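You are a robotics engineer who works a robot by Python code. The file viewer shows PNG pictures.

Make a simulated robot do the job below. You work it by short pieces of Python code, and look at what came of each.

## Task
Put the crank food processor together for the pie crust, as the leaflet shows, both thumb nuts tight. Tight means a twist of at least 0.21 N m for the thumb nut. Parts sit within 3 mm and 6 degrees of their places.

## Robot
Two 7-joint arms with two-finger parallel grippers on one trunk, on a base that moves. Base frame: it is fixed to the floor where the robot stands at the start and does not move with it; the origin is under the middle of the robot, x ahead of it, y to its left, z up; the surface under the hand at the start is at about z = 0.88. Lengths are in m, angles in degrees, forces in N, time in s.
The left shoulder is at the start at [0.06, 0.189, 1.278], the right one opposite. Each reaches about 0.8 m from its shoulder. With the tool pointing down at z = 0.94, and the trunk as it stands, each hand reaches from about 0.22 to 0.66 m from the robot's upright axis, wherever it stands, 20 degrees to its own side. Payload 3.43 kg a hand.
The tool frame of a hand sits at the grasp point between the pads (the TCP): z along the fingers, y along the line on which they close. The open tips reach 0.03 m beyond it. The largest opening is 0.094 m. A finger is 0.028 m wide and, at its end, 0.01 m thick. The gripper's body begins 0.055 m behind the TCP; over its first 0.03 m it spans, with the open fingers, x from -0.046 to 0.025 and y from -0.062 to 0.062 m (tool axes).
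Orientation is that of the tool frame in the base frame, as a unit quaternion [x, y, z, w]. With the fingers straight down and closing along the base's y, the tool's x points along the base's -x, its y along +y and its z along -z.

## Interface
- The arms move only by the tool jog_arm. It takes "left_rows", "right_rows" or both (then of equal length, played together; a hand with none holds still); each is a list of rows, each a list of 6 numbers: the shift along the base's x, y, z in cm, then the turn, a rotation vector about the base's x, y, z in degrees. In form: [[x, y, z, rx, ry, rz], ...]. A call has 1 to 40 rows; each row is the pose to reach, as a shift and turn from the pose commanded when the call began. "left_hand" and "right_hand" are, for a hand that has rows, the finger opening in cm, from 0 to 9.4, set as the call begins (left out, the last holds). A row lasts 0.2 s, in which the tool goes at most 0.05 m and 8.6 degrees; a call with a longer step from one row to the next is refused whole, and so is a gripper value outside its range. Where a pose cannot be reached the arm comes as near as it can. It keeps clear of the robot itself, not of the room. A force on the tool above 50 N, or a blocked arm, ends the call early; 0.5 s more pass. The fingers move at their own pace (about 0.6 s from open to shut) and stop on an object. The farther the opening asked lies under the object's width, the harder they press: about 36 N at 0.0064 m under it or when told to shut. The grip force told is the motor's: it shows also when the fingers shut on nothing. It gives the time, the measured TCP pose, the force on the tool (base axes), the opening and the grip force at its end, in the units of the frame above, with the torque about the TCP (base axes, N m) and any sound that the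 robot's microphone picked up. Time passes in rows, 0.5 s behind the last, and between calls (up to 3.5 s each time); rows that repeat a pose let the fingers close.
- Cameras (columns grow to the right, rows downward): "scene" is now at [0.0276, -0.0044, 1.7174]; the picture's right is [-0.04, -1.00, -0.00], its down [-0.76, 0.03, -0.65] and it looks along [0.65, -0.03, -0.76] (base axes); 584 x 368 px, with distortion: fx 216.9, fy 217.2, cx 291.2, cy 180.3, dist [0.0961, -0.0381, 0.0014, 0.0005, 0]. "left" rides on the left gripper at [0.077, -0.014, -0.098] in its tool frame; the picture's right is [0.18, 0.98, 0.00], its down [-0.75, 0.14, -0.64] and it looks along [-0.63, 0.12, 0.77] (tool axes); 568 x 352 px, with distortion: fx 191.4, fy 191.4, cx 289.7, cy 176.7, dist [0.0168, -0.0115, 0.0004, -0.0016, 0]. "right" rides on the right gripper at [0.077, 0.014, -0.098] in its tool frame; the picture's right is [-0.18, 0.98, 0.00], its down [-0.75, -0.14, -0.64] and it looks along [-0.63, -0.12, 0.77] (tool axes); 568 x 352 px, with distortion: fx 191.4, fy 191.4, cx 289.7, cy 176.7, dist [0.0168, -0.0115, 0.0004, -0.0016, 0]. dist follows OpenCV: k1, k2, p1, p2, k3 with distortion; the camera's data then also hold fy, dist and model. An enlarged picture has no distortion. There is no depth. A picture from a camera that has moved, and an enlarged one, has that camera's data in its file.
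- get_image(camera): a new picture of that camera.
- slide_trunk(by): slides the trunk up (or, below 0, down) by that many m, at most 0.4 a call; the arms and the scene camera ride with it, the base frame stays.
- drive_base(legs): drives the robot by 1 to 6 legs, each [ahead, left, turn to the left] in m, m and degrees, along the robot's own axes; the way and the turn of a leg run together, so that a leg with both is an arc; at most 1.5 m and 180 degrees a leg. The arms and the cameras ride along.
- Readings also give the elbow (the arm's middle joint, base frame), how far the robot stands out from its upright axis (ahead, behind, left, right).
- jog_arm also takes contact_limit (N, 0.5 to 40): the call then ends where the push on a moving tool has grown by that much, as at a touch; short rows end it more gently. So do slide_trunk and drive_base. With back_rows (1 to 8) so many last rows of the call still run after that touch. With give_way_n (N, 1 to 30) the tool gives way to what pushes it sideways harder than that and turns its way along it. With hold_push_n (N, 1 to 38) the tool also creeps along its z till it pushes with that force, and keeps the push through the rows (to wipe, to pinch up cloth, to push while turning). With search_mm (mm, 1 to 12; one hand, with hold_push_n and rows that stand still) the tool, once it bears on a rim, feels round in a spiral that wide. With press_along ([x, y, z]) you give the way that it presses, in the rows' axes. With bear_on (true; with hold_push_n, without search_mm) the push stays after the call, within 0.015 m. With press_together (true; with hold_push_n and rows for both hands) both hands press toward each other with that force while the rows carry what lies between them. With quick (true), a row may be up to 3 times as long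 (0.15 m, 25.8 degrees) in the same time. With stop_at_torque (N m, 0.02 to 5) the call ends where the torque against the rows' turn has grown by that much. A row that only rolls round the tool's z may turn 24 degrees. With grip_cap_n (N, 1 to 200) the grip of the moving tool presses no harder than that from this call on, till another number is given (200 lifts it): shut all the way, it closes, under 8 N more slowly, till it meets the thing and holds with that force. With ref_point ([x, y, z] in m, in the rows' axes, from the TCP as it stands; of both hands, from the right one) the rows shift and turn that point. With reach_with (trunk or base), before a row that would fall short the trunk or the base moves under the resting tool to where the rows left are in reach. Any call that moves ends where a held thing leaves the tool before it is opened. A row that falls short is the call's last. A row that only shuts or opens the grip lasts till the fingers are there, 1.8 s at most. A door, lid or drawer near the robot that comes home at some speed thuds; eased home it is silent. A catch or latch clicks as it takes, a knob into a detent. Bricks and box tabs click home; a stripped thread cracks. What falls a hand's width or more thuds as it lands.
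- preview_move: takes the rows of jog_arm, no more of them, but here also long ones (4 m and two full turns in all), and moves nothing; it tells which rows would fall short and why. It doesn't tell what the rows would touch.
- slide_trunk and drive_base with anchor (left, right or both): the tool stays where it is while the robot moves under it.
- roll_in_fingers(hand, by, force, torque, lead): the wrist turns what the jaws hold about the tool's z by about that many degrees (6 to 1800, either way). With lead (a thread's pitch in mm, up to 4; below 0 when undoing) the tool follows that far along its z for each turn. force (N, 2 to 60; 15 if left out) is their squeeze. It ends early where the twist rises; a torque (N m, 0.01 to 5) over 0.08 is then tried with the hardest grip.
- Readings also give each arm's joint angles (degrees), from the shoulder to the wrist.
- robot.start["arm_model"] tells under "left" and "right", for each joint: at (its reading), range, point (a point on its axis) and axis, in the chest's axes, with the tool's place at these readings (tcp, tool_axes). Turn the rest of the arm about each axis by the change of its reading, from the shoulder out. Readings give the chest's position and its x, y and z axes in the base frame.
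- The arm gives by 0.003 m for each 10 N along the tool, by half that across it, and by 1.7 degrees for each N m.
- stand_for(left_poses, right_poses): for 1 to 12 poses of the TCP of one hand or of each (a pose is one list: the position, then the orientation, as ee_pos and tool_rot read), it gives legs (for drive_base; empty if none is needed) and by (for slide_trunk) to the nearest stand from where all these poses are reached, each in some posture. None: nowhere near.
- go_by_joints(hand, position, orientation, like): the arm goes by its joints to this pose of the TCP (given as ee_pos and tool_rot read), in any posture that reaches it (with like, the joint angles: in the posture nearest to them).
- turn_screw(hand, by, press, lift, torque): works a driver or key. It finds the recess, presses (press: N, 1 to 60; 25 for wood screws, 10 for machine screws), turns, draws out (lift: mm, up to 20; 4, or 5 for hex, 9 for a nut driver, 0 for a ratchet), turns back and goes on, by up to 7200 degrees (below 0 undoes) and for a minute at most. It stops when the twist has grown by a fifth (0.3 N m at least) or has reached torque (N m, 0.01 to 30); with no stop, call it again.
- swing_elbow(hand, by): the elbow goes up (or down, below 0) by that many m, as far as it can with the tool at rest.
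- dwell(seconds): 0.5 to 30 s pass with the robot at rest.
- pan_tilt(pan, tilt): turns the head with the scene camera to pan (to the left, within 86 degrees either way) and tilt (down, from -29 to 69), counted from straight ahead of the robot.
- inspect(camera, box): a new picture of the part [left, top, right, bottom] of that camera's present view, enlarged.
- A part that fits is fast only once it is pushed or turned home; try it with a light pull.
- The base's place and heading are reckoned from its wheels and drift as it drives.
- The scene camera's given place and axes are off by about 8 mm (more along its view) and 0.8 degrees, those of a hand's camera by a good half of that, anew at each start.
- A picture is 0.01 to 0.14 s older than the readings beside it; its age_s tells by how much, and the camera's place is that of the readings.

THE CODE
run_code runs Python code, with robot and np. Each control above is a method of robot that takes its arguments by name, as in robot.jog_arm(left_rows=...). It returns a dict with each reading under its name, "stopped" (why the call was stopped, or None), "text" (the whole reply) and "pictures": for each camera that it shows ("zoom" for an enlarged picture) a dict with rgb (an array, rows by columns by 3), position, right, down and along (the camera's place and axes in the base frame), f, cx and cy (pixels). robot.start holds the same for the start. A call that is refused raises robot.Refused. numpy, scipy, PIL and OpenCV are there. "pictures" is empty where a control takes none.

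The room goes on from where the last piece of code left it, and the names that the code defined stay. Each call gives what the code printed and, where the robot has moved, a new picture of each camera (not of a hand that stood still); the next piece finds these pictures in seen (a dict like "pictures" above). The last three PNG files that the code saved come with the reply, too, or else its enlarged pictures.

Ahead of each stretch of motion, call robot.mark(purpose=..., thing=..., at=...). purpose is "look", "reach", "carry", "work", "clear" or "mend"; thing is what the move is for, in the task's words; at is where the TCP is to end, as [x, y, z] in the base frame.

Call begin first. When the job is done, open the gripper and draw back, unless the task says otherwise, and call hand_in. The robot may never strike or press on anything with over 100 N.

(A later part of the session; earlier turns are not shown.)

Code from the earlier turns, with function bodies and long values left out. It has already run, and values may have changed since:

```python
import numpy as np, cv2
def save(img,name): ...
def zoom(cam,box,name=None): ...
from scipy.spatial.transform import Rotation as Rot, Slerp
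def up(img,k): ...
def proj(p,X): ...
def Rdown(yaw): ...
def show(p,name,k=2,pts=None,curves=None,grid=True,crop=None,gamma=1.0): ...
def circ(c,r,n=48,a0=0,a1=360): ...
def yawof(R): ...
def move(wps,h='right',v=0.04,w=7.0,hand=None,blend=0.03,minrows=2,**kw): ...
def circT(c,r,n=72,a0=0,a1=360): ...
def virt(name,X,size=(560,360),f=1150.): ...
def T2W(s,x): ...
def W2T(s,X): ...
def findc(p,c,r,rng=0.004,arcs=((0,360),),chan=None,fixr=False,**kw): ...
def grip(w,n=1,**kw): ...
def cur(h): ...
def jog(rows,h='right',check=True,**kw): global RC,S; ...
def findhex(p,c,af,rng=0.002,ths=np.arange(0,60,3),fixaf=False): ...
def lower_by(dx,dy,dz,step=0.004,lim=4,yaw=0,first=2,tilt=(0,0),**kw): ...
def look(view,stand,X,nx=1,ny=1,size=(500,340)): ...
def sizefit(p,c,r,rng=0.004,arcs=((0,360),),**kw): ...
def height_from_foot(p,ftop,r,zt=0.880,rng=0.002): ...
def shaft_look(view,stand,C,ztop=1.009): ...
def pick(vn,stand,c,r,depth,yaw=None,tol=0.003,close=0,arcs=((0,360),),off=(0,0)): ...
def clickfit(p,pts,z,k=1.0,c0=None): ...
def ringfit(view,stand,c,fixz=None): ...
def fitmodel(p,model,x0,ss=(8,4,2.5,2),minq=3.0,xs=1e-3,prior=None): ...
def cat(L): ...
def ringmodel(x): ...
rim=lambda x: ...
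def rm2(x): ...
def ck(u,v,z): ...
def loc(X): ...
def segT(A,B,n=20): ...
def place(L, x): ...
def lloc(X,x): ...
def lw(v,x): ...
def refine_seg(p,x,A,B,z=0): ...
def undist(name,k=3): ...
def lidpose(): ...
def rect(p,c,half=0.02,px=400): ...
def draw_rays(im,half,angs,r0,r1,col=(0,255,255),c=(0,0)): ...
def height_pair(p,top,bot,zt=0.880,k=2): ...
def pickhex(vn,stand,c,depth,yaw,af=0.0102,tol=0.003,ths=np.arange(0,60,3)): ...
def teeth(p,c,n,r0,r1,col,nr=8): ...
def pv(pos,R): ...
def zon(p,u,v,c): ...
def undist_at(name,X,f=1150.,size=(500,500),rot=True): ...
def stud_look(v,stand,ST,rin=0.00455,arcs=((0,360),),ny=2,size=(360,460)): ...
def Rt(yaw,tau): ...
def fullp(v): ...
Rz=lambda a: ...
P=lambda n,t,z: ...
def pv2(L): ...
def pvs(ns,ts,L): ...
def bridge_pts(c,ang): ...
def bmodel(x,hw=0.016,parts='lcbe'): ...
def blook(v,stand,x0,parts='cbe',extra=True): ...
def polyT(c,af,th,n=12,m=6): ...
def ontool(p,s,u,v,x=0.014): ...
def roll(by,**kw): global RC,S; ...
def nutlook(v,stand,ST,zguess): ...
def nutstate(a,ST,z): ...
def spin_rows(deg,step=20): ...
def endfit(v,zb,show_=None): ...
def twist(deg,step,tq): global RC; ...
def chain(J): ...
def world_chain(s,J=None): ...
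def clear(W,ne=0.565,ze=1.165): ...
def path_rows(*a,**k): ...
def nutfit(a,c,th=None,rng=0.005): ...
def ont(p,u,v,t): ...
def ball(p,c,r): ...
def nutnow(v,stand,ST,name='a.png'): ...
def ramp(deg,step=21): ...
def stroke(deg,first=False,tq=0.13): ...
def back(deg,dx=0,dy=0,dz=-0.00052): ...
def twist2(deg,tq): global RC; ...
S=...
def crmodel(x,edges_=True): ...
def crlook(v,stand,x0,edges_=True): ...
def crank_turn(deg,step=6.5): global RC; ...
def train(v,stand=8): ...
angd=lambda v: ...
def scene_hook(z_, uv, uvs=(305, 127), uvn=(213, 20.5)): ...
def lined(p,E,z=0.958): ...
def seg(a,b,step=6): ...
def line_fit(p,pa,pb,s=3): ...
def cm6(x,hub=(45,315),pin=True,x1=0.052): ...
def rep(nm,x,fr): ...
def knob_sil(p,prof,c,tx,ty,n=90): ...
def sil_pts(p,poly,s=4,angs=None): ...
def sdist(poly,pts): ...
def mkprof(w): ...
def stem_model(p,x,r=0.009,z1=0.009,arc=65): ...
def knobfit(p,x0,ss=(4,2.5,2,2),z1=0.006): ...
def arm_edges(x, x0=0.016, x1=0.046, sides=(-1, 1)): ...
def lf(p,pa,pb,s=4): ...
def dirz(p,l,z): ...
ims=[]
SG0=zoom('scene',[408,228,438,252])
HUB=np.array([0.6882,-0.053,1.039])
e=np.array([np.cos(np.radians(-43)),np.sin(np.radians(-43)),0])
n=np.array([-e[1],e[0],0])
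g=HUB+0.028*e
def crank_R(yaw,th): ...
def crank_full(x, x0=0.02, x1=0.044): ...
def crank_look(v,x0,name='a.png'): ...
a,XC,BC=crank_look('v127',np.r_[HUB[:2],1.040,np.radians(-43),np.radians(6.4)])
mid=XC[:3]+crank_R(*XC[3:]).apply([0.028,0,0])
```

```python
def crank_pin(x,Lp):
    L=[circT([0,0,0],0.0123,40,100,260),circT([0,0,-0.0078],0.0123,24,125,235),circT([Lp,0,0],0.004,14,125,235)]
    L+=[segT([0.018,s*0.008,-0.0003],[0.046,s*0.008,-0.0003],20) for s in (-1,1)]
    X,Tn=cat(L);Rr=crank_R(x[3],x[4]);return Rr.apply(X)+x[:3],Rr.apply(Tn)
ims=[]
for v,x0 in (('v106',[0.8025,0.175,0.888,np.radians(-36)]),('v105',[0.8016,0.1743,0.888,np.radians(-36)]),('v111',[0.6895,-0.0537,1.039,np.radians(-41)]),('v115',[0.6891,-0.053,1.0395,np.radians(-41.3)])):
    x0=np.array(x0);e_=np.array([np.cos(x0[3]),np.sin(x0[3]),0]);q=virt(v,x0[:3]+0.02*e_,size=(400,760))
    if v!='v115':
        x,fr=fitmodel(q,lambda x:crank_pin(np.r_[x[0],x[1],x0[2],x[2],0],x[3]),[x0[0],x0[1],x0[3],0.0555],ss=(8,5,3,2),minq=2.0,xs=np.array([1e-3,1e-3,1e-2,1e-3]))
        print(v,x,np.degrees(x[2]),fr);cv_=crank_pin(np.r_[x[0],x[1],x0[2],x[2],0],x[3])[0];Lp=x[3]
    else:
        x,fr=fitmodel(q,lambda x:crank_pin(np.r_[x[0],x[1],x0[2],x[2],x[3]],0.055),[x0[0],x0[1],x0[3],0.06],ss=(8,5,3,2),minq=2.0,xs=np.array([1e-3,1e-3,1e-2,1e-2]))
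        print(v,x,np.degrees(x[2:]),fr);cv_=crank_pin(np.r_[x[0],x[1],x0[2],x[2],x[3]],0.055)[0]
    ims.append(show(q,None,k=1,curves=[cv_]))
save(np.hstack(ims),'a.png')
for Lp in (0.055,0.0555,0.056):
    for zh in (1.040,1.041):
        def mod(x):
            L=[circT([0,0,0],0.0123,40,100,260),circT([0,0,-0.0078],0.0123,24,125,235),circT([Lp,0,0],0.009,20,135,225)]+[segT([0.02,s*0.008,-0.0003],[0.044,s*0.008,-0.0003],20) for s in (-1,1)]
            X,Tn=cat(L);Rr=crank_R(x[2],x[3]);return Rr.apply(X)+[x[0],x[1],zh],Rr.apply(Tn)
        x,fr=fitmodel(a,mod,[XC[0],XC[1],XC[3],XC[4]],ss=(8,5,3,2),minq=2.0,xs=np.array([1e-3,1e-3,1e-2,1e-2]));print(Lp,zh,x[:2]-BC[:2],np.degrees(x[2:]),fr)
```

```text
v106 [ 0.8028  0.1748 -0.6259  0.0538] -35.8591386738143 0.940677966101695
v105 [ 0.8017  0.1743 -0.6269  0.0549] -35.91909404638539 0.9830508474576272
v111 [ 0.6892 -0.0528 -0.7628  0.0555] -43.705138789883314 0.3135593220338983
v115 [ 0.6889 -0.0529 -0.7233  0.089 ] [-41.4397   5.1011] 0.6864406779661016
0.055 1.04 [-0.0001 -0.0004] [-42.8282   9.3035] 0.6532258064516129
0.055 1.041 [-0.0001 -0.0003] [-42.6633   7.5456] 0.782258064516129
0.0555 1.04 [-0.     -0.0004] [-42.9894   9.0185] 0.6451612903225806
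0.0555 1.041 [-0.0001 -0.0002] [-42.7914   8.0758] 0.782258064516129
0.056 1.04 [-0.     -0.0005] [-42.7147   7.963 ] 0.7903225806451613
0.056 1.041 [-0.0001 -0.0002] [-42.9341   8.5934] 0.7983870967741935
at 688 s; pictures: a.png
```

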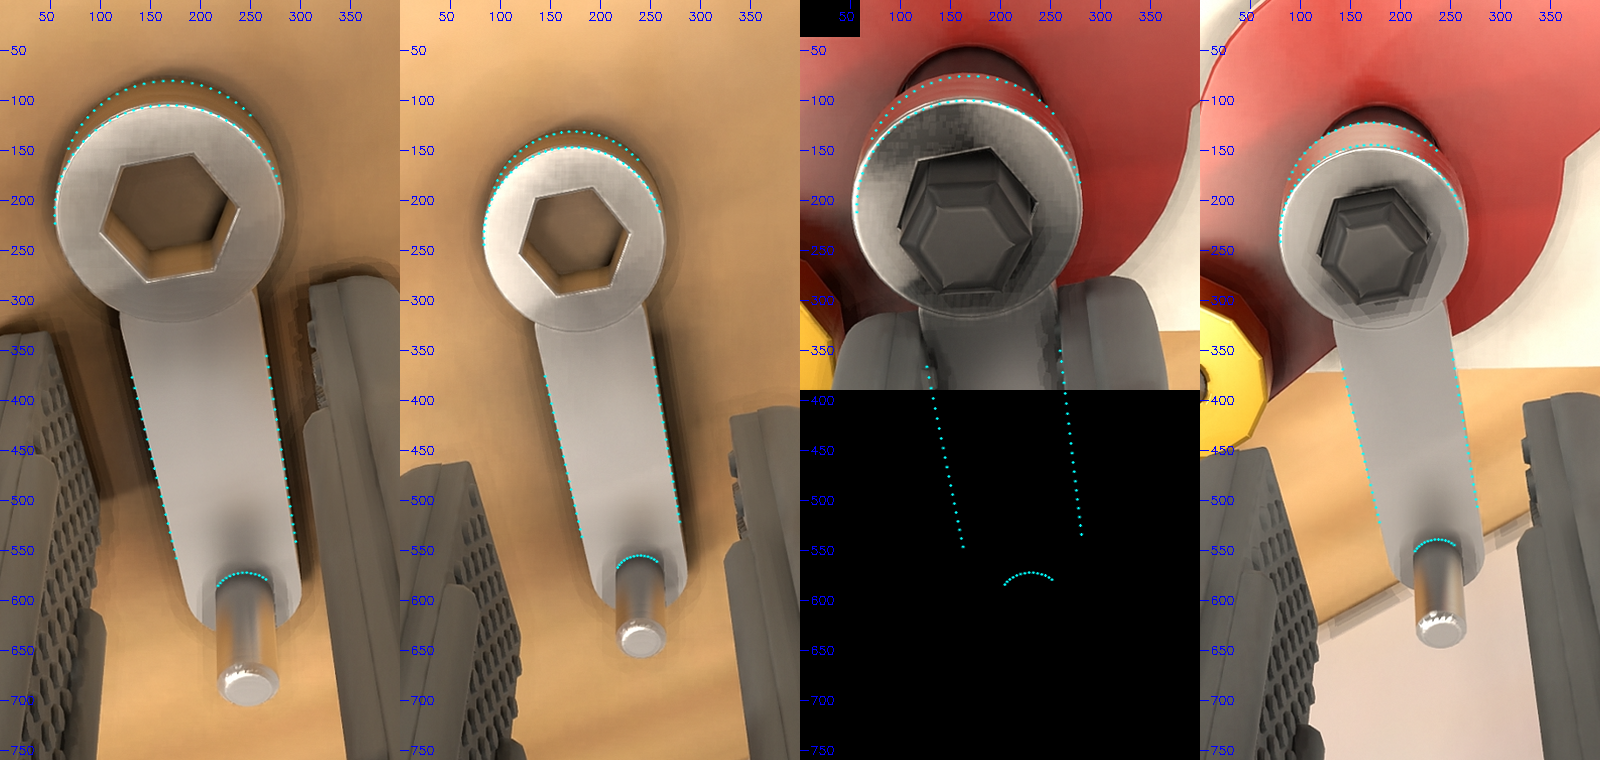

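```python
robot.mark(purpose='mend',thing='crank',at=[0.709,-0.070,1.0615])
p0=np.array(S['right_ee_pos']);H=np.array([XC[0],XC[1],1.041]);Rc=crank_R(XC[3],np.radians(6.5));Pv=H+Rc.apply([0.009,0,-0.008])
e=np.array([np.cos(XC[3]),np.sin(XC[3]),0]);n=np.array([-e[1],e[0],0])
def pose_row(s1,s2,dz):
    R1=Rot.from_rotvec(-n*np.radians(6.5)*s1);p=Pv+R1.apply(p0-Pv);ax_=Pv-0.0085*e
    R2_=Rot.from_rotvec([0,0,np.radians(3.4)*s2]);p=ax_+R2_.apply(p+0.0009*s2*e-ax_)+[0,0,dz]-n*(-0.0003)*0
    return [*((p-p0)*100),*(R2_*R1).as_rotvec(degrees=True)]
rows=[pose_row(0.33,0,0),pose_row(0.67,0,0.0001),pose_row(1,0,0.0003),pose_row(1,0.5,0.0003),pose_row(1,1,0.0002),pose_row(1,1,-0.0004),pose_row(1,1,-0.0004)]
print(np.round(rows,2));print(robot.preview_move(right_rows=rows)['text'][:200])
grip(0)
a,X1,B1=crank_look('v128',XC,'g.png')
F0=np.array(S['right_ft_force'])
jog(rows,contact_limit=10)
a,X2,B2=crank_look('v129',np.r_[X1[:2],X1[2]-0.001,X1[3]+np.radians(3.4),X1[4]-np.radians(6.5)])
SG1=zoom('scene',[408,228,438,252]);save(np.hstack([SG0['rgb'],SG1['rgb']]),'sg.png')
```

```text
[[-0.08  0.07  0.07 -1.47 -1.57  0.  ]
 [-0.16  0.15  0.15 -2.98 -3.18  0.  ]
 [-0.24  0.22  0.24 -4.44 -4.75  0.  ]
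 [-0.15  0.25  0.24 -4.37 -4.81  1.7 ]
 [-0.07  0.28  0.23 -4.3  -4.88  3.4 ]
 [-0.07  0.28  0.17 -4.3  -4.88  3.4 ]
 [-0.07  0.28  0.17 -4.3  -4.88  3.4 ]]
every row is in reach
t 688.6 stop: None | pos [0.7102, -0.0723, 1.0596] yaw -42.82 z [0.0015 0.0037] F [0.4, 0.2, 0.3] T [-0.01, -0.01, 0.02] w 0.0149 g 36.1 J [48.8, 59.7, 15.3, 65.6, 0.1, 39.3, 46.0] chest z 1.3651
bulge [ 0.6901 -0.0539  1.012 ] 0.02763 0.55
crank [ 0.6903 -0.0535  1.0421] dir -44.16 sag 9.2 frac 0.56 hub-bulge [0.0001 0.0004 0.0301] tool yaw -42.82
t 690.2 stop: None | pos [0.7084, -0.0691, 1.0614] yaw -39.80 z [ 0.0852 -0.0754] F [0.5, 0.0, -1.0] T [-0.02, 0.01, 0.04] w 0.0149 g 35.7 J [46.6, 55.8, 18.2, 69.8, -9.0, 32.0, 52.7] chest z 1.3651
bulge [ 0.6887 -0.0529  1.012 ] 0.02775 0.48
crank [ 0.689  -0.0528  1.0411] dir -42.15 sag 2.51 frac 0.68 hub-bulge [0.0003 0.0001 0.0291] tool yaw -39.8
at 690 s; pictures: scene, right, g.png, a.png, sg.png
```

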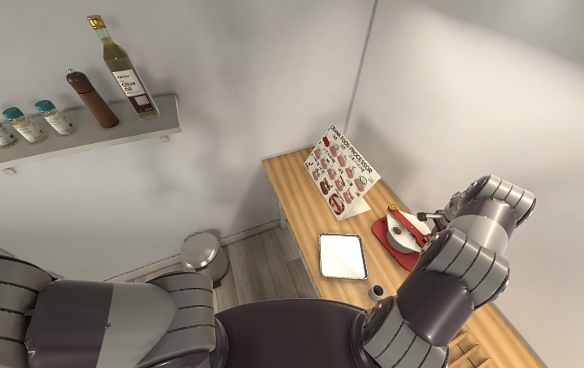

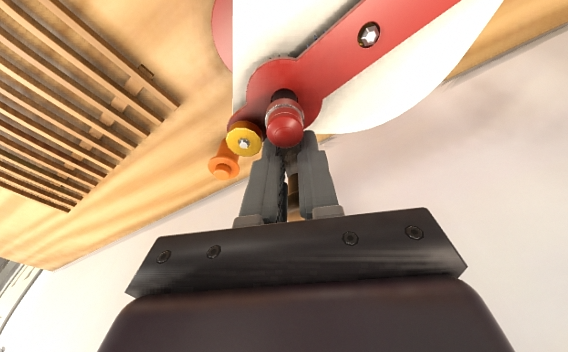

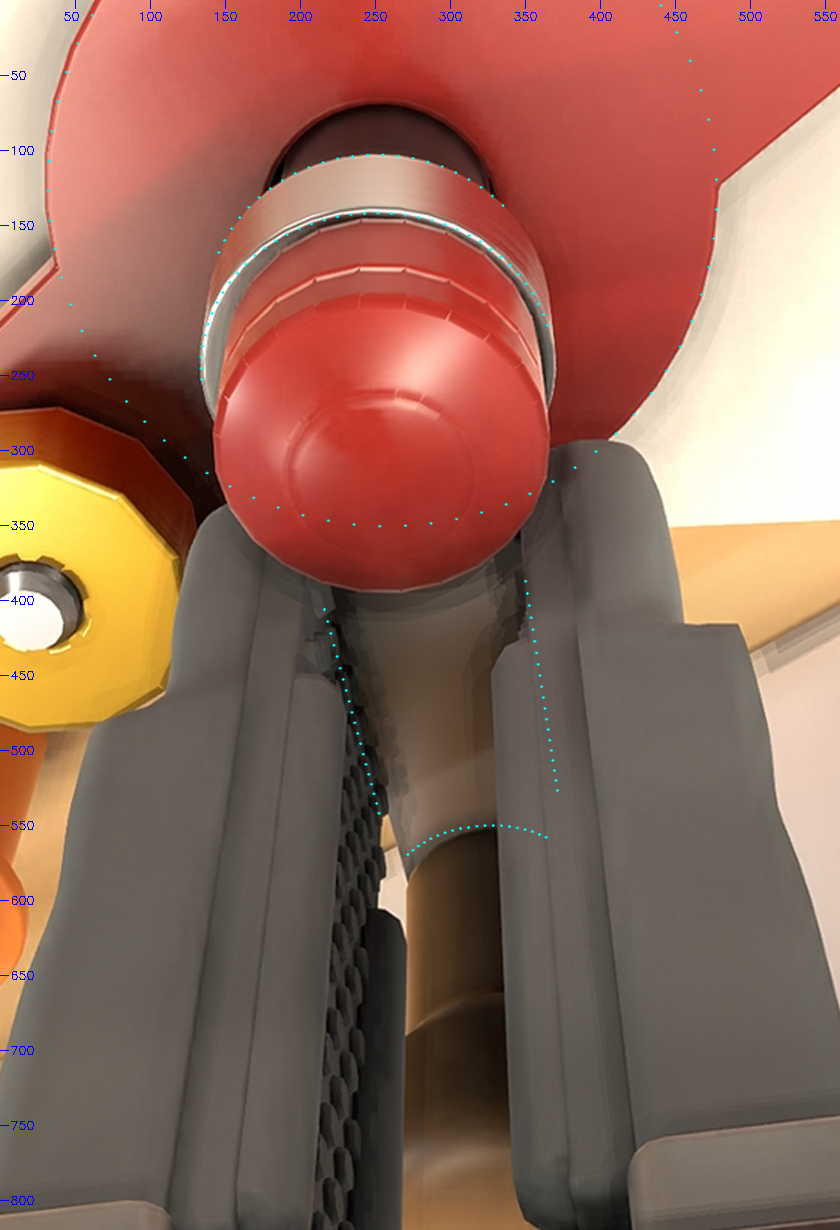

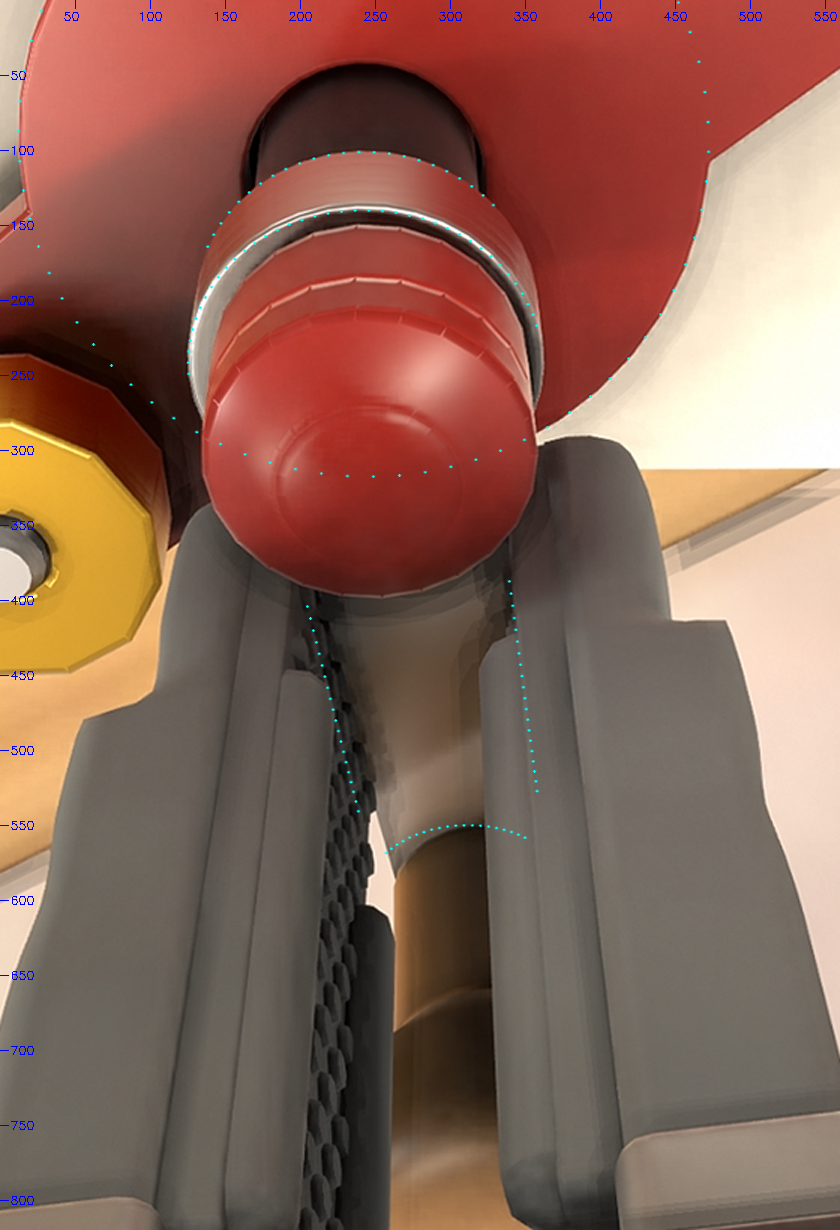

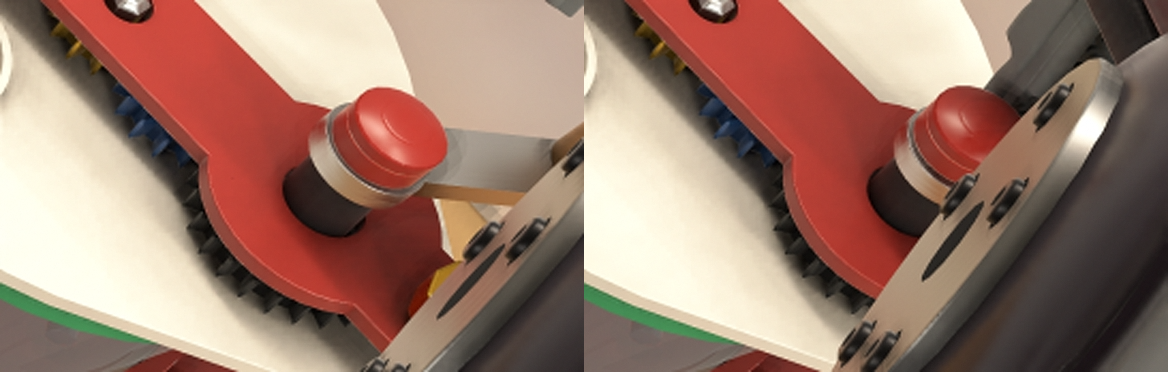

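```python
def toothphase(v,c):
    q=virt(v,np.array([c[0]-0.024,c[1]+0.012,0.998]),size=(420,300));from scipy.ndimage import map_coordinates as mc
    g=q['rgb'].astype(np.float32).mean(2);an=np.arange(110,230,0.25);rs=np.arange(0.024,0.035,0.0001)
    X=np.array([[c[0]+r*np.cos(np.radians(t)),c[1]+r*np.sin(np.radians(t)),0.9995] for r in rs for t in an]);uv=proj(q,X)
    return np.stack([mc(q['rgb'][...,k].astype(np.float32),[uv[:,1],uv[:,0]],order=1).reshape(len(rs),len(an)) for k in range(3)],-1).astype(np.uint8)
look('v129',8,np.array([0.665,-0.041,0.998]),nx=2,ny=2);look('v129',8,np.array([0.668,-0.033,0.998]),nx=2,ny=2)
save(up(np.vstack([toothphase('v118',[0.6888,-0.0531]),toothphase('v129',B2)]),3),'teeth.png')
e=np.array([np.cos(np.radians(-39.8)),np.sin(np.radians(-39.8)),0])
rows=[[*(100*(e*0.0012*s+[0,0,-0.0012*s])),0,0,0] for s in (0.33,0.67,1,1,1)]
jog(rows,contact_limit=3)
```

```text
t 691.6 stop: stopped in row 4 (right hand): the force on the tool changed by as much as was asked; the commanded pose now lies on the row's line, as far along as the tool got | pos [0.7087, -0.0695, 1.0614] yaw -39.80 z [ 0.0833 -0.0748] F [-1.3, 0.7, 0.6] T [0.0, 0.02, 0.02] w 0.0149 g 36.0 J [46.6, 56.0, 18.1, 69.6, -8.8, 32.1, 52.5] chest z 1.3651
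   >> stopped in row 4 (right hand): the force on the tool changed by as much as was asked; the commanded pose now lies on the row's line, as far along as the tool got
at 692 s; pictures: scene, teeth.png
```

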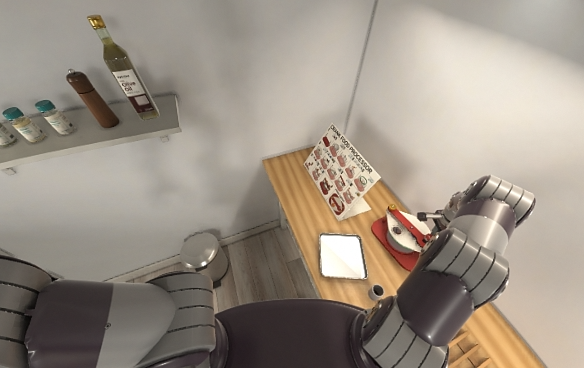

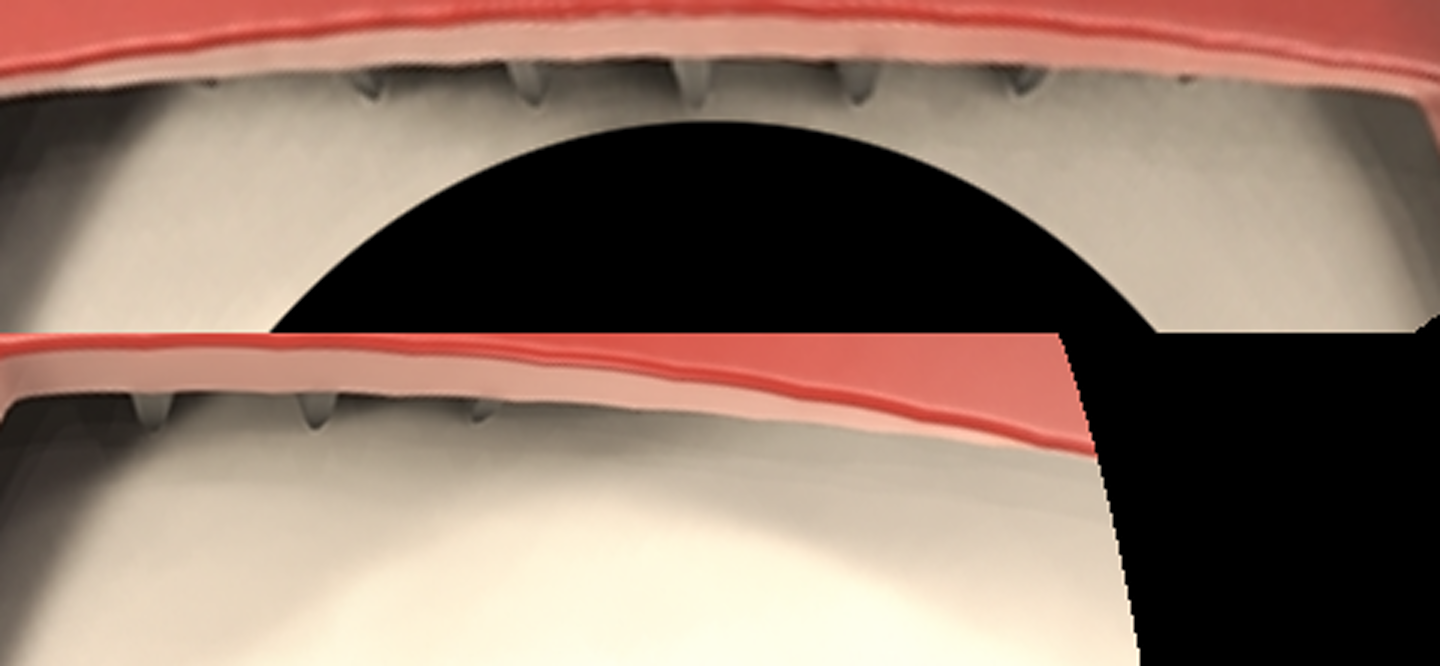

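```python
robot.mark(purpose='clear',thing='crank',at=[0.700,-0.062,1.125])
grip(3.8,n=2)
a,X3,B3=crank_look('v130',np.r_[X2[:3],np.radians(-39.8),np.radians(5)])
```

```text
t 692.3 stop: None | pos [0.7089, -0.0699, 1.0612] yaw -39.80 z [ 0.0833 -0.0748] F [-0.3, 0.4, 0.2] T [0.03, 0.0, -0.02] w 0.0376 g 0.1 J [46.6, 56.0, 18.1, 69.6, -8.8, 32.2, 52.5] chest z 1.3651
bulge [ 0.6887 -0.0538  1.012 ] 0.02771 0.48
crank [ 0.6891 -0.0539  1.0415] dir -41.23 sag 8.3 frac 0.87 hub-bulge [ 0.0005 -0.0002  0.0295] tool yaw -39.8
at 692 s; pictures: scene, right, a.png
```

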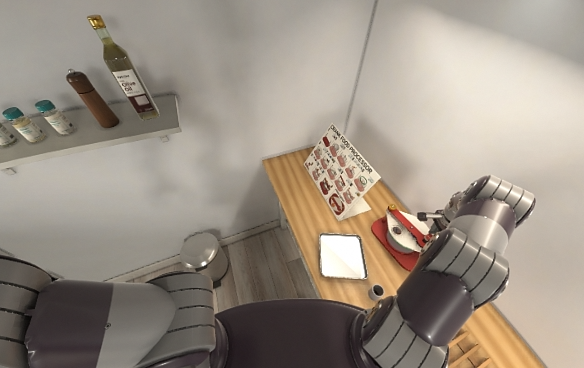

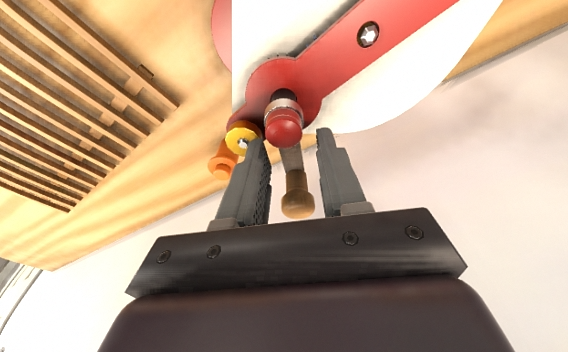

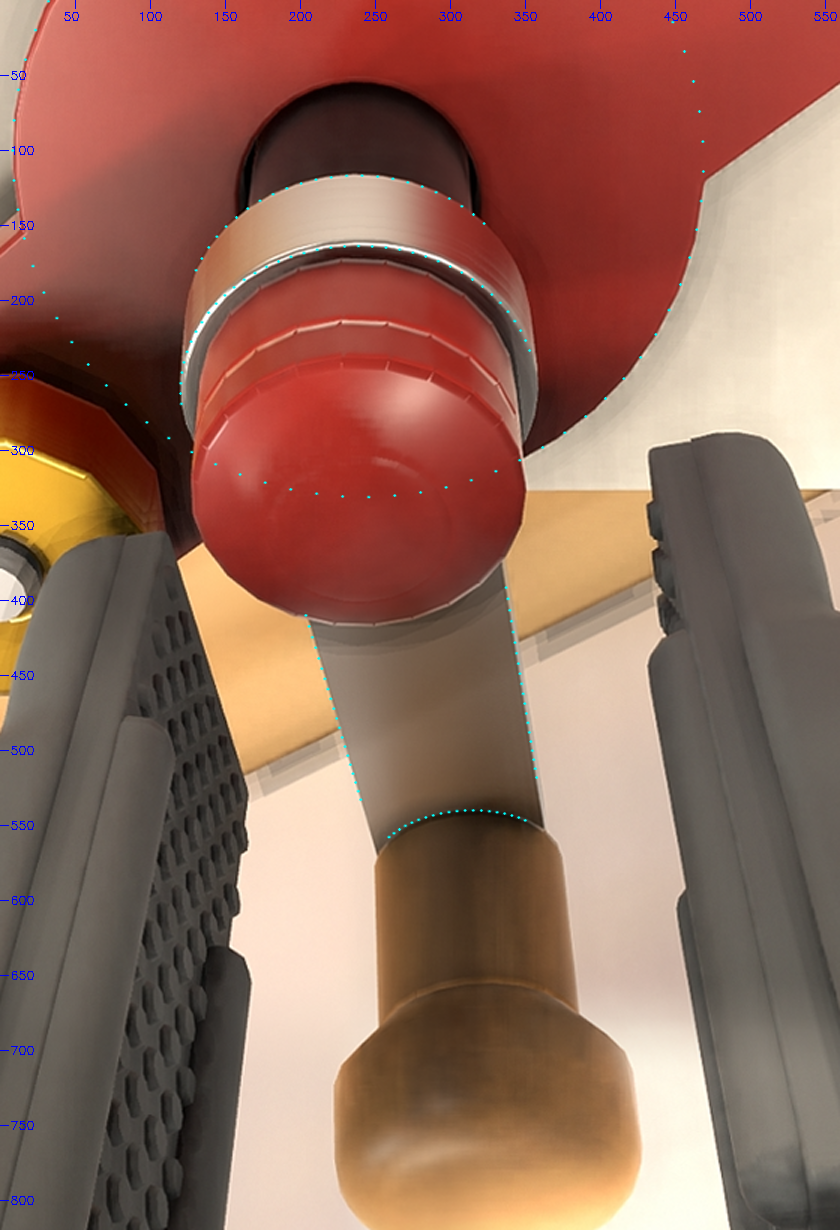

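```python
TB=np.array([0.4331,-0.0456,0.94]);p0=np.array(S['right_ee_pos'])
robot.mark(purpose='reach',thing='feed tube',at=[0.433,-0.046,0.948])
move([(p0+[-0.003,0.003,0.03],None),(p0+[-0.006,0.005,0.062],Rdown(-40)),([0.56,-0.055,1.11],None),([TB[0],TB[1],1.03],None),([TB[0],TB[1],0.99],None)],v=0.04,blend=0.02,hand=6.0)
a=look('v131',8,TB+[0,0,-0.02],nx=2,ny=2,size=(520,560))
f=sizefit(a,TB,0.018,rng=0.004);print(f['c'],f['r'],f['frac'],f['cs'])
f2=sizefit(a,f['c'],0.021,rng=0.001);print(f2['c'],f2['r'],f2['frac'],f2['cs'])
f3=findc(a,[*f['c'][:2],0.88],0.021,rng=0.002,arcs=((70,190),),fixr=True);print(f3['c'],f3['frac'])
show(a,'a.png',k=2,curves=[circ(f['c'],f['r']),circ(f2['c'],f2['r']),circ(f3['c'],0.021)])
```

```text
t 695.3 stop: None | pos [0.4312, -0.0459, 0.9884] yaw -39.99 z [ 0.0019 -0.0007] F [-0.4, -0.1, 0.0] T [-0.01, -0.02, 0.0] w 0.0597 g 0.0 J [38.1, 37.1, 49.5, 106.9, 0.4, -13.5, 53.5] chest z 1.3651
[ 0.4313 -0.0464  0.94  ] 0.017842907400045332 0.9777777777777777 [ 0.4317 -0.0469  0.9387]
[ 0.4312 -0.0462  0.94  ] 0.020644646465865182 0.8111111111111111 [ 0.432  -0.0473  0.9375]
[ 0.4319 -0.0465  0.88  ] 0.7
at 695 s; pictures: scene, right, a.png
```

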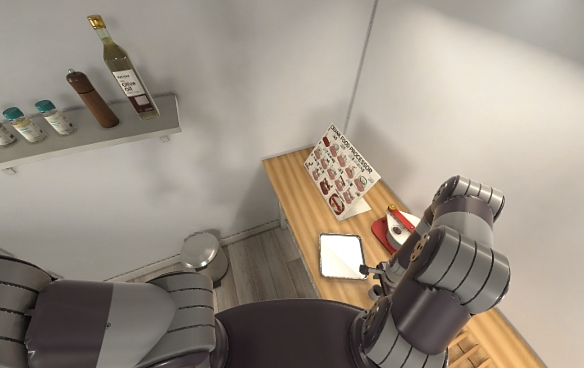

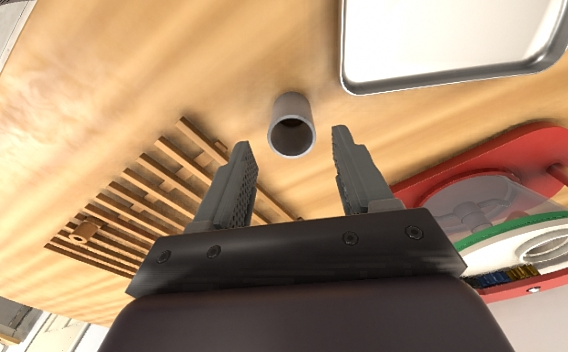

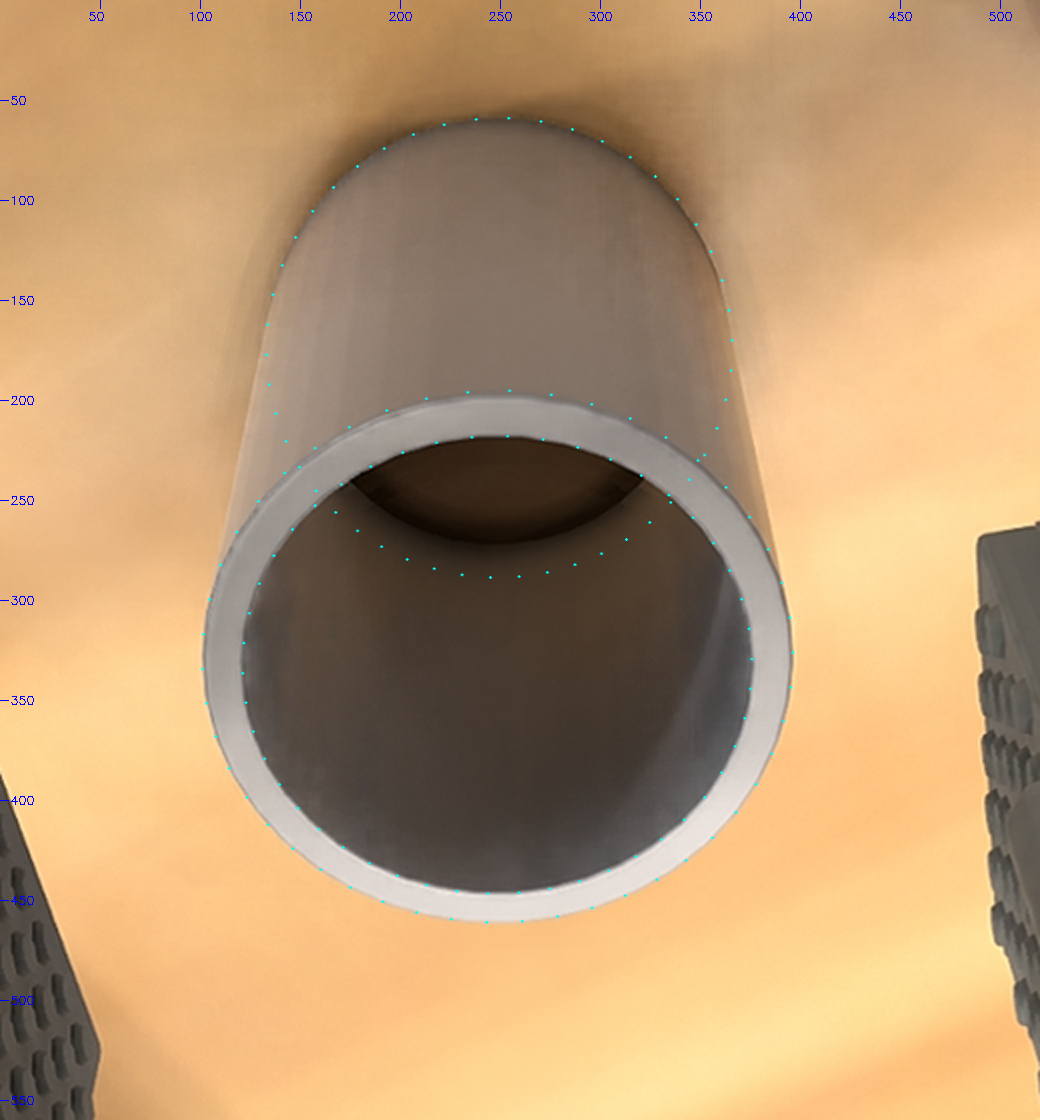

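```python
z=zoom('right',[55,212,119,252]);save(z['rgb'],'spare.png')
a,f=pick('v132',8,[0.4315,-0.0465,0.94],0.018,0.022,None)
f3=findc(a,[*f['c'][:2],0.88],0.021,rng=0.002,arcs=((70,190),),fixr=True);print(f3['c'],f3['frac'],W2T(S,f3['c']))
a=look('v132b',8,f['c']+[0,0,-0.025],nx=2,ny=3,size=(560,660))
f3=findc(a,[*f['c'][:2],0.88],0.0208,rng=0.002,arcs=((70,190),),fixr=True);print(f3['c'],f3['frac'],W2T(S,f3['c']))
show(a,'a.png',k=1.6,curves=[circ(f['c'],f['r']),circ(f3['c'],0.0208)])
```

```text
t 697.0 stop: None | pos [0.4312, -0.0458, 0.9518] yaw -39.99 z [ 0.0019 -0.0007] F [-0.5, 0.7, 1.3] T [0.02, 0.03, 0.03] w 0.0597 g 0.1 J [38.3, 45.2, 50.7, 99.8, 0.3, -15.8, 53.4] chest z 1.3637
before [ 0.4318 -0.0468  0.94  ] 0.01813 0.82 [-0.0011 -0.0004  0.0118]
t 698.0 stop: None | pos [0.4326, -0.0472, 0.9501] yaw -39.99 z [0. 0.] F [0.7, 0.4, 2.4] T [-0.01, 0.01, 0.01] w 0.0405 g 35.7 J [38.5, 45.1, 50.6, 99.8, 0.2, -15.6, 53.3] chest z 1.3637
held [ 0.4323 -0.0468  0.94  ] 0.0178 0.86 [0.0005 0.0001 0.0101]
numpy/_core/_methods.py:222: RuntimeWarning: Degrees of freedom <= 0 for slice
  ret = _var(a, axis=axis, dtype=dtype, out=out, ddof=ddof,
numpy/_core/_methods.py:180: RuntimeWarning: invalid value encountered in divide
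  arrmean = um.true_divide(arrmean, div, out=arrmean,
numpy/_core/_methods.py:214: RuntimeWarning: invalid value encountered in scalar divide
  ret = ret.dtype.type(ret / rcount)
[ 0.4303 -0.0488  0.88  ] 0.0 [ 0.0007 -0.0027  0.0701]
[ 0.4327 -0.0466  0.88  ] 0.8 [0.0003 0.0005 0.0701]
at 698 s; pictures: scene, right, spare.png, a.png
```

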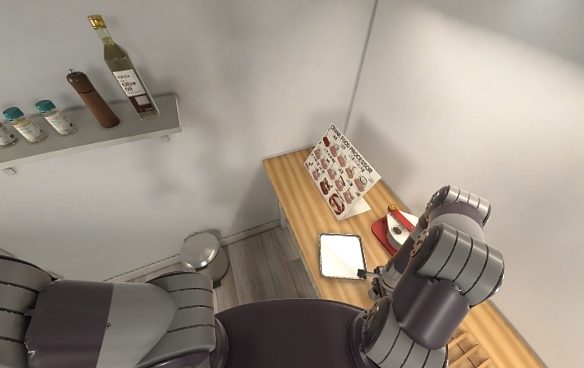

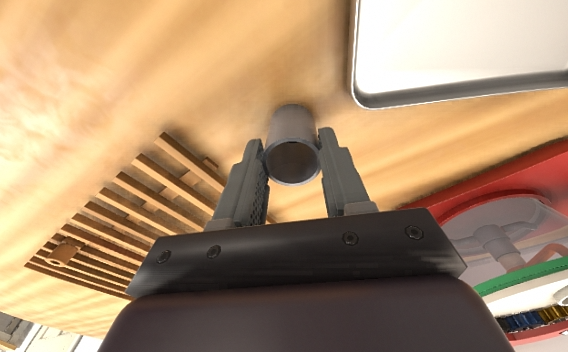

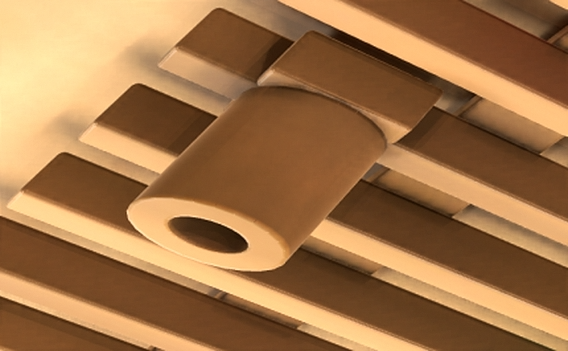

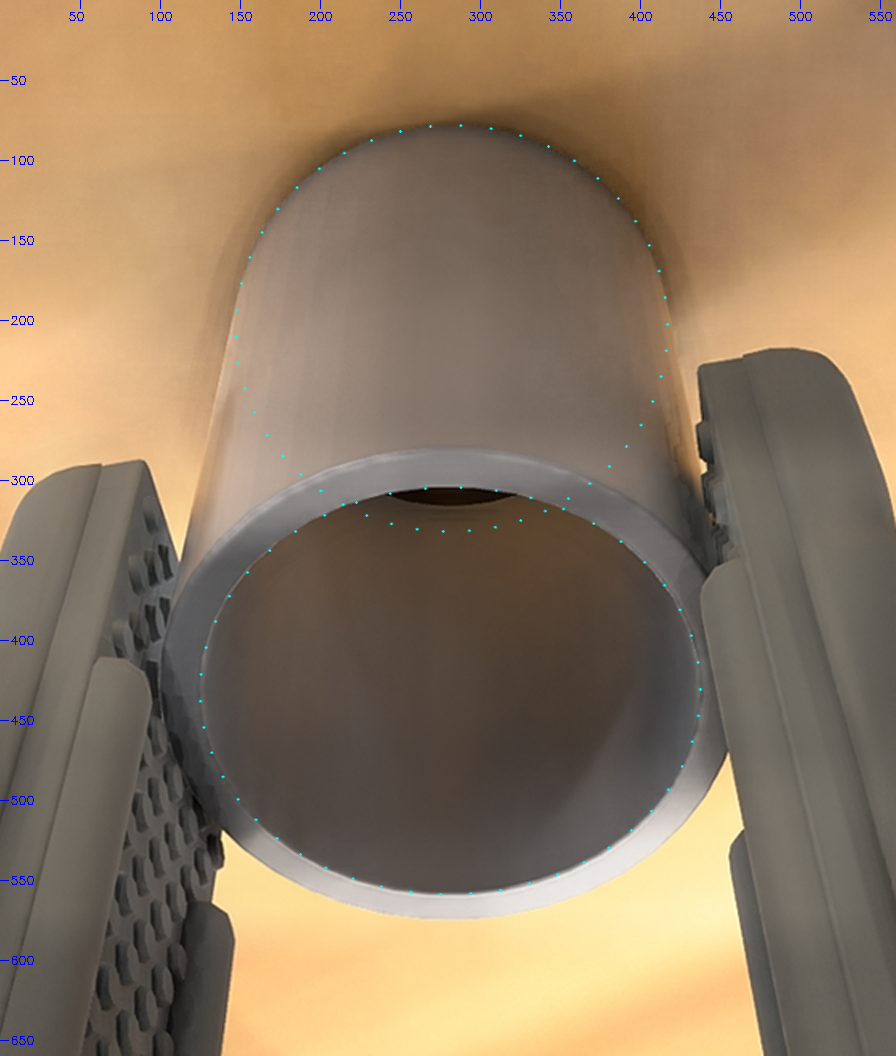

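```python
HP=np.array([0.0004,0.0003,0.0701]);CL=np.array([0.6605,0.040,0.997])
robot.mark(purpose='carry',thing='feed tube',at=[0.6605,0.040,1.062])
p0=np.array(S['right_ee_pos']);tg=CL+[0,0,0.032]-Rdown(-40).apply(HP)
move([([p0[0],p0[1],1.02],None),([0.52,-0.013,tg[2]],None),(tg,Rdown(-40))],v=0.04,blend=0.04)
a=look('v133',8,CL+[0,0,0.03],nx=2,ny=4,size=(560,860))
tb=T2W(S,HP)
ft=findc(a,tb+[0,0,0.06],0.0178,rng=0.002);fb=findc(a,tb,0.0208,rng=0.002,arcs=((70,190),),fixr=True)
print('tube top',ft['c'],ft['r'],ft['frac'],W2T(S,ft['c']),'bottom',fb['c'],fb['frac'],W2T(S,fb['c']))
show(a,'a.png',k=1.5,curves=[circ(ft['c'],ft['r']),circ(fb['c'],0.0208),circ(CL,0.024),circ(CL,0.0216)],gamma=1.3)
```

```text
t 700.7 stop: None | pos [0.6617, 0.0403, 1.1] yaw -39.99 z [-0.0007 -0.0019] F [-0.1, -0.1, -0.7] T [0.03, -0.01, 0.02] w 0.0406 g 35.5 J [34.7, 48.8, 18.4, 75.1, -0.1, 37.7, 57.4] chest z 1.3648
tube top [0.6613 0.0408 1.0899] 0.017797217144248267 0.8444444444444444 [0.0006 0.0001 0.0101] bottom [0.6616 0.0407 1.0299] 0.9666666666666667 [0.0004 0.0004 0.0701]
at 701 s; pictures: scene, right, a.png
```

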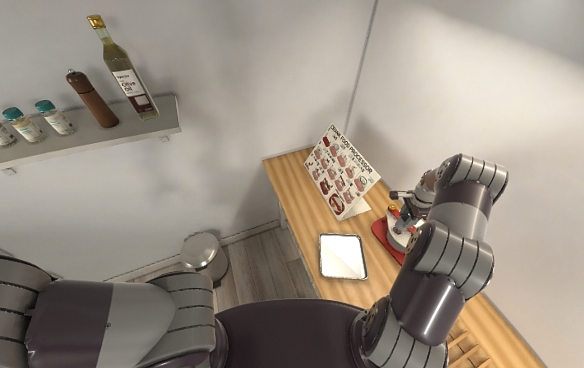

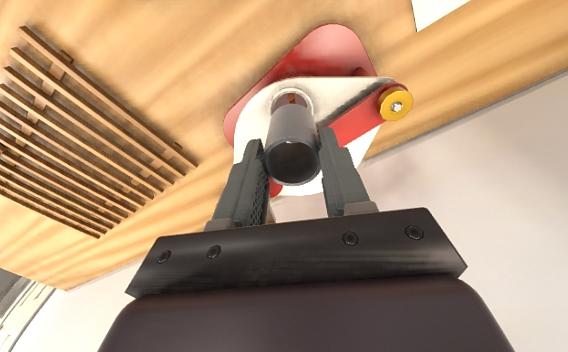

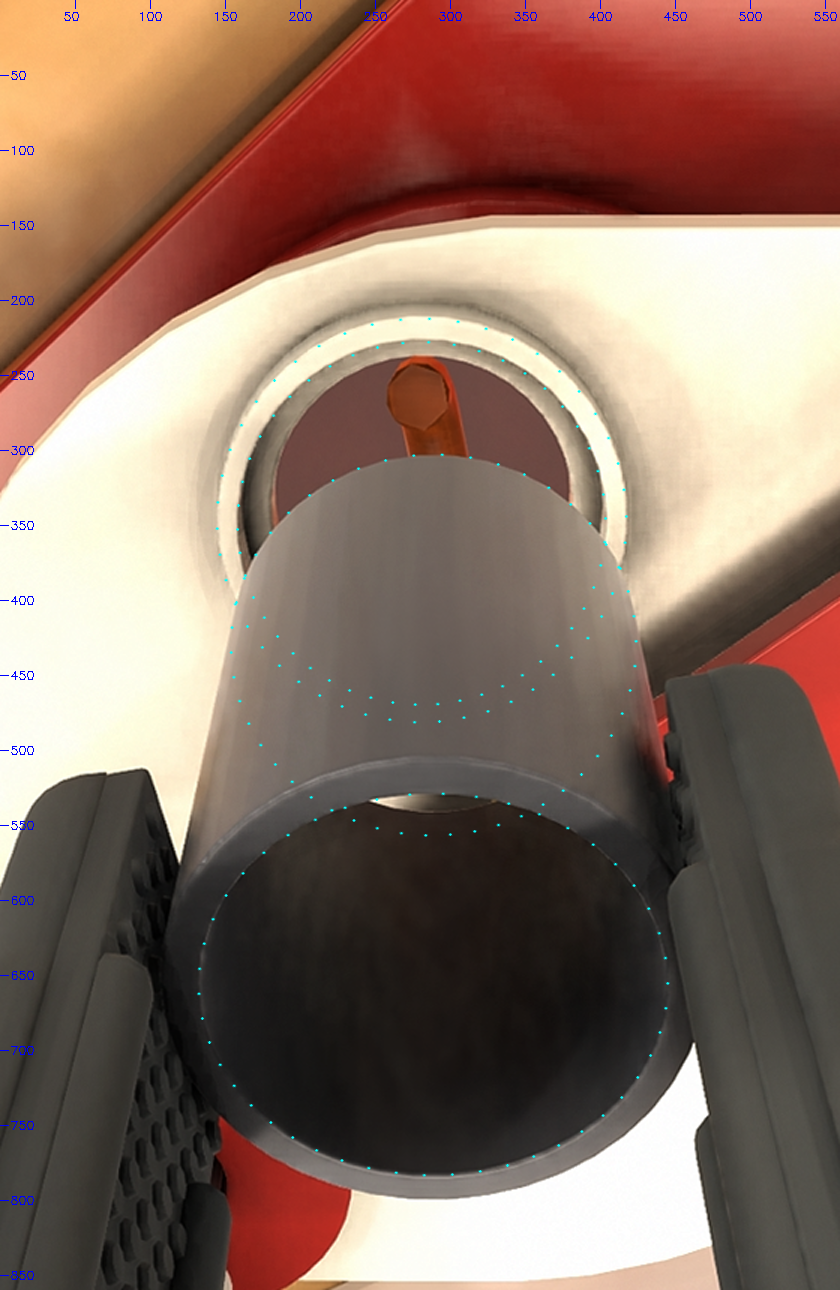

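```python
c1=findc(a,CL,0.0216,rng=0.0015,arcs=((30,230),));c2=findc(a,CL,0.024,rng=0.0015,arcs=((30,230),));c3=findc(a,[*CL[:2],0.992],0.018,rng=0.0015,arcs=((50,210),))
for c in (c1,c2,c3): print(c['c'],round(c['r'],5),round(c['frac'],2),(c['c']-fb['c'])[:2])
b=look('v133',8,np.array([0.722,0.111,1.02]));nf=findc(b,[0.722,0.111,1.0275],0.003,rng=0.004);print(nf['c'],nf['r'],nf['frac'])
show(a,'a.png',k=3,crop=(120,180,440,420),curves=[circ(c['c'],c['r'],72) for c in (c1,c2,c3)],gamma=1.5)
```

```text
[0.6603 0.0402 0.997 ] 0.02162 0.94 [-0.0013 -0.0005]
[0.6603 0.0403 0.997 ] 0.02394 0.98 [-0.0013 -0.0004]
[0.66   0.0407 0.992 ] 0.01784 0.98 [-0.0016  0.    ]
[0.7227 0.112  1.0275] 0.002973732164533628 0.9444444444444444
at 701 s; pictures: a.png
```

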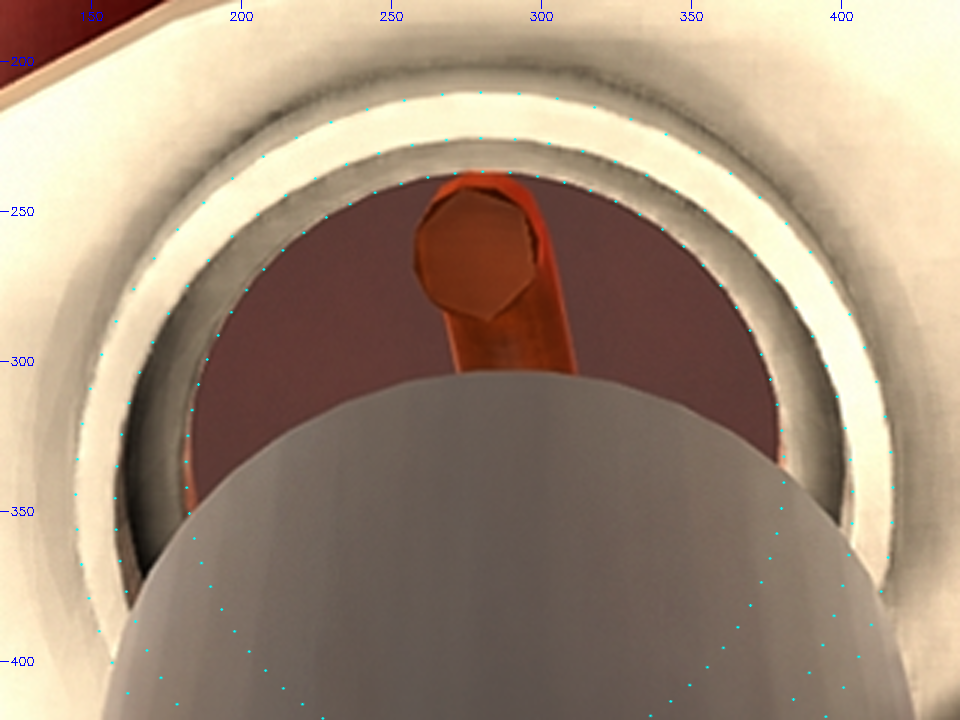

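```python
lower_by(-0.0013,-0.0004,0.043,step=0.004,lim=5)
tb=T2W(S,HP);print('tube foot',tb)
a=look('v134',8,tb+[0,0,0.015],nx=2,ny=2,size=(560,460))
c2=findc(a,CL,0.024,rng=0.002,arcs=((50,210),),fixr=True);print(c2['c'],c2['frac'],(c2['c']-tb))
show(a,'a.png',k=2,curves=[circ(c2['c'],0.024),circ([tb[0],tb[1],0.997],0.0208)],gamma=1.2)
```

```text
t 703.4 stop: stopped in row 11 (right hand): the force on the tool changed by as much as was asked; the commanded pose now lies on the row's line, as far along as the tool got | pos [0.6595, 0.0403, 1.0632] yaw -39.99 z [-0.0032 -0.0031] F [-0.2, 2.8, -0.8] T [-0.06, 0.07, 0.02] w 0.0406 g 35.9 J [34.7, 53.4, 19.5, 72.7, -0.2, 34.5, 57.6] chest z 1.3648
   >> heard: snap
   >> stopped in row 11 (right hand): the force on the tool changed by as much as was asked; the commanded pose now lies on the row's line, as far along as the tool got
sank 0.0368
tube foot [0.6592 0.0406 0.9931]
[0.6617 0.0386 0.997 ] 0.425 [ 0.0026 -0.002   0.0039]
at 703 s; pictures: scene, right, a.png
```

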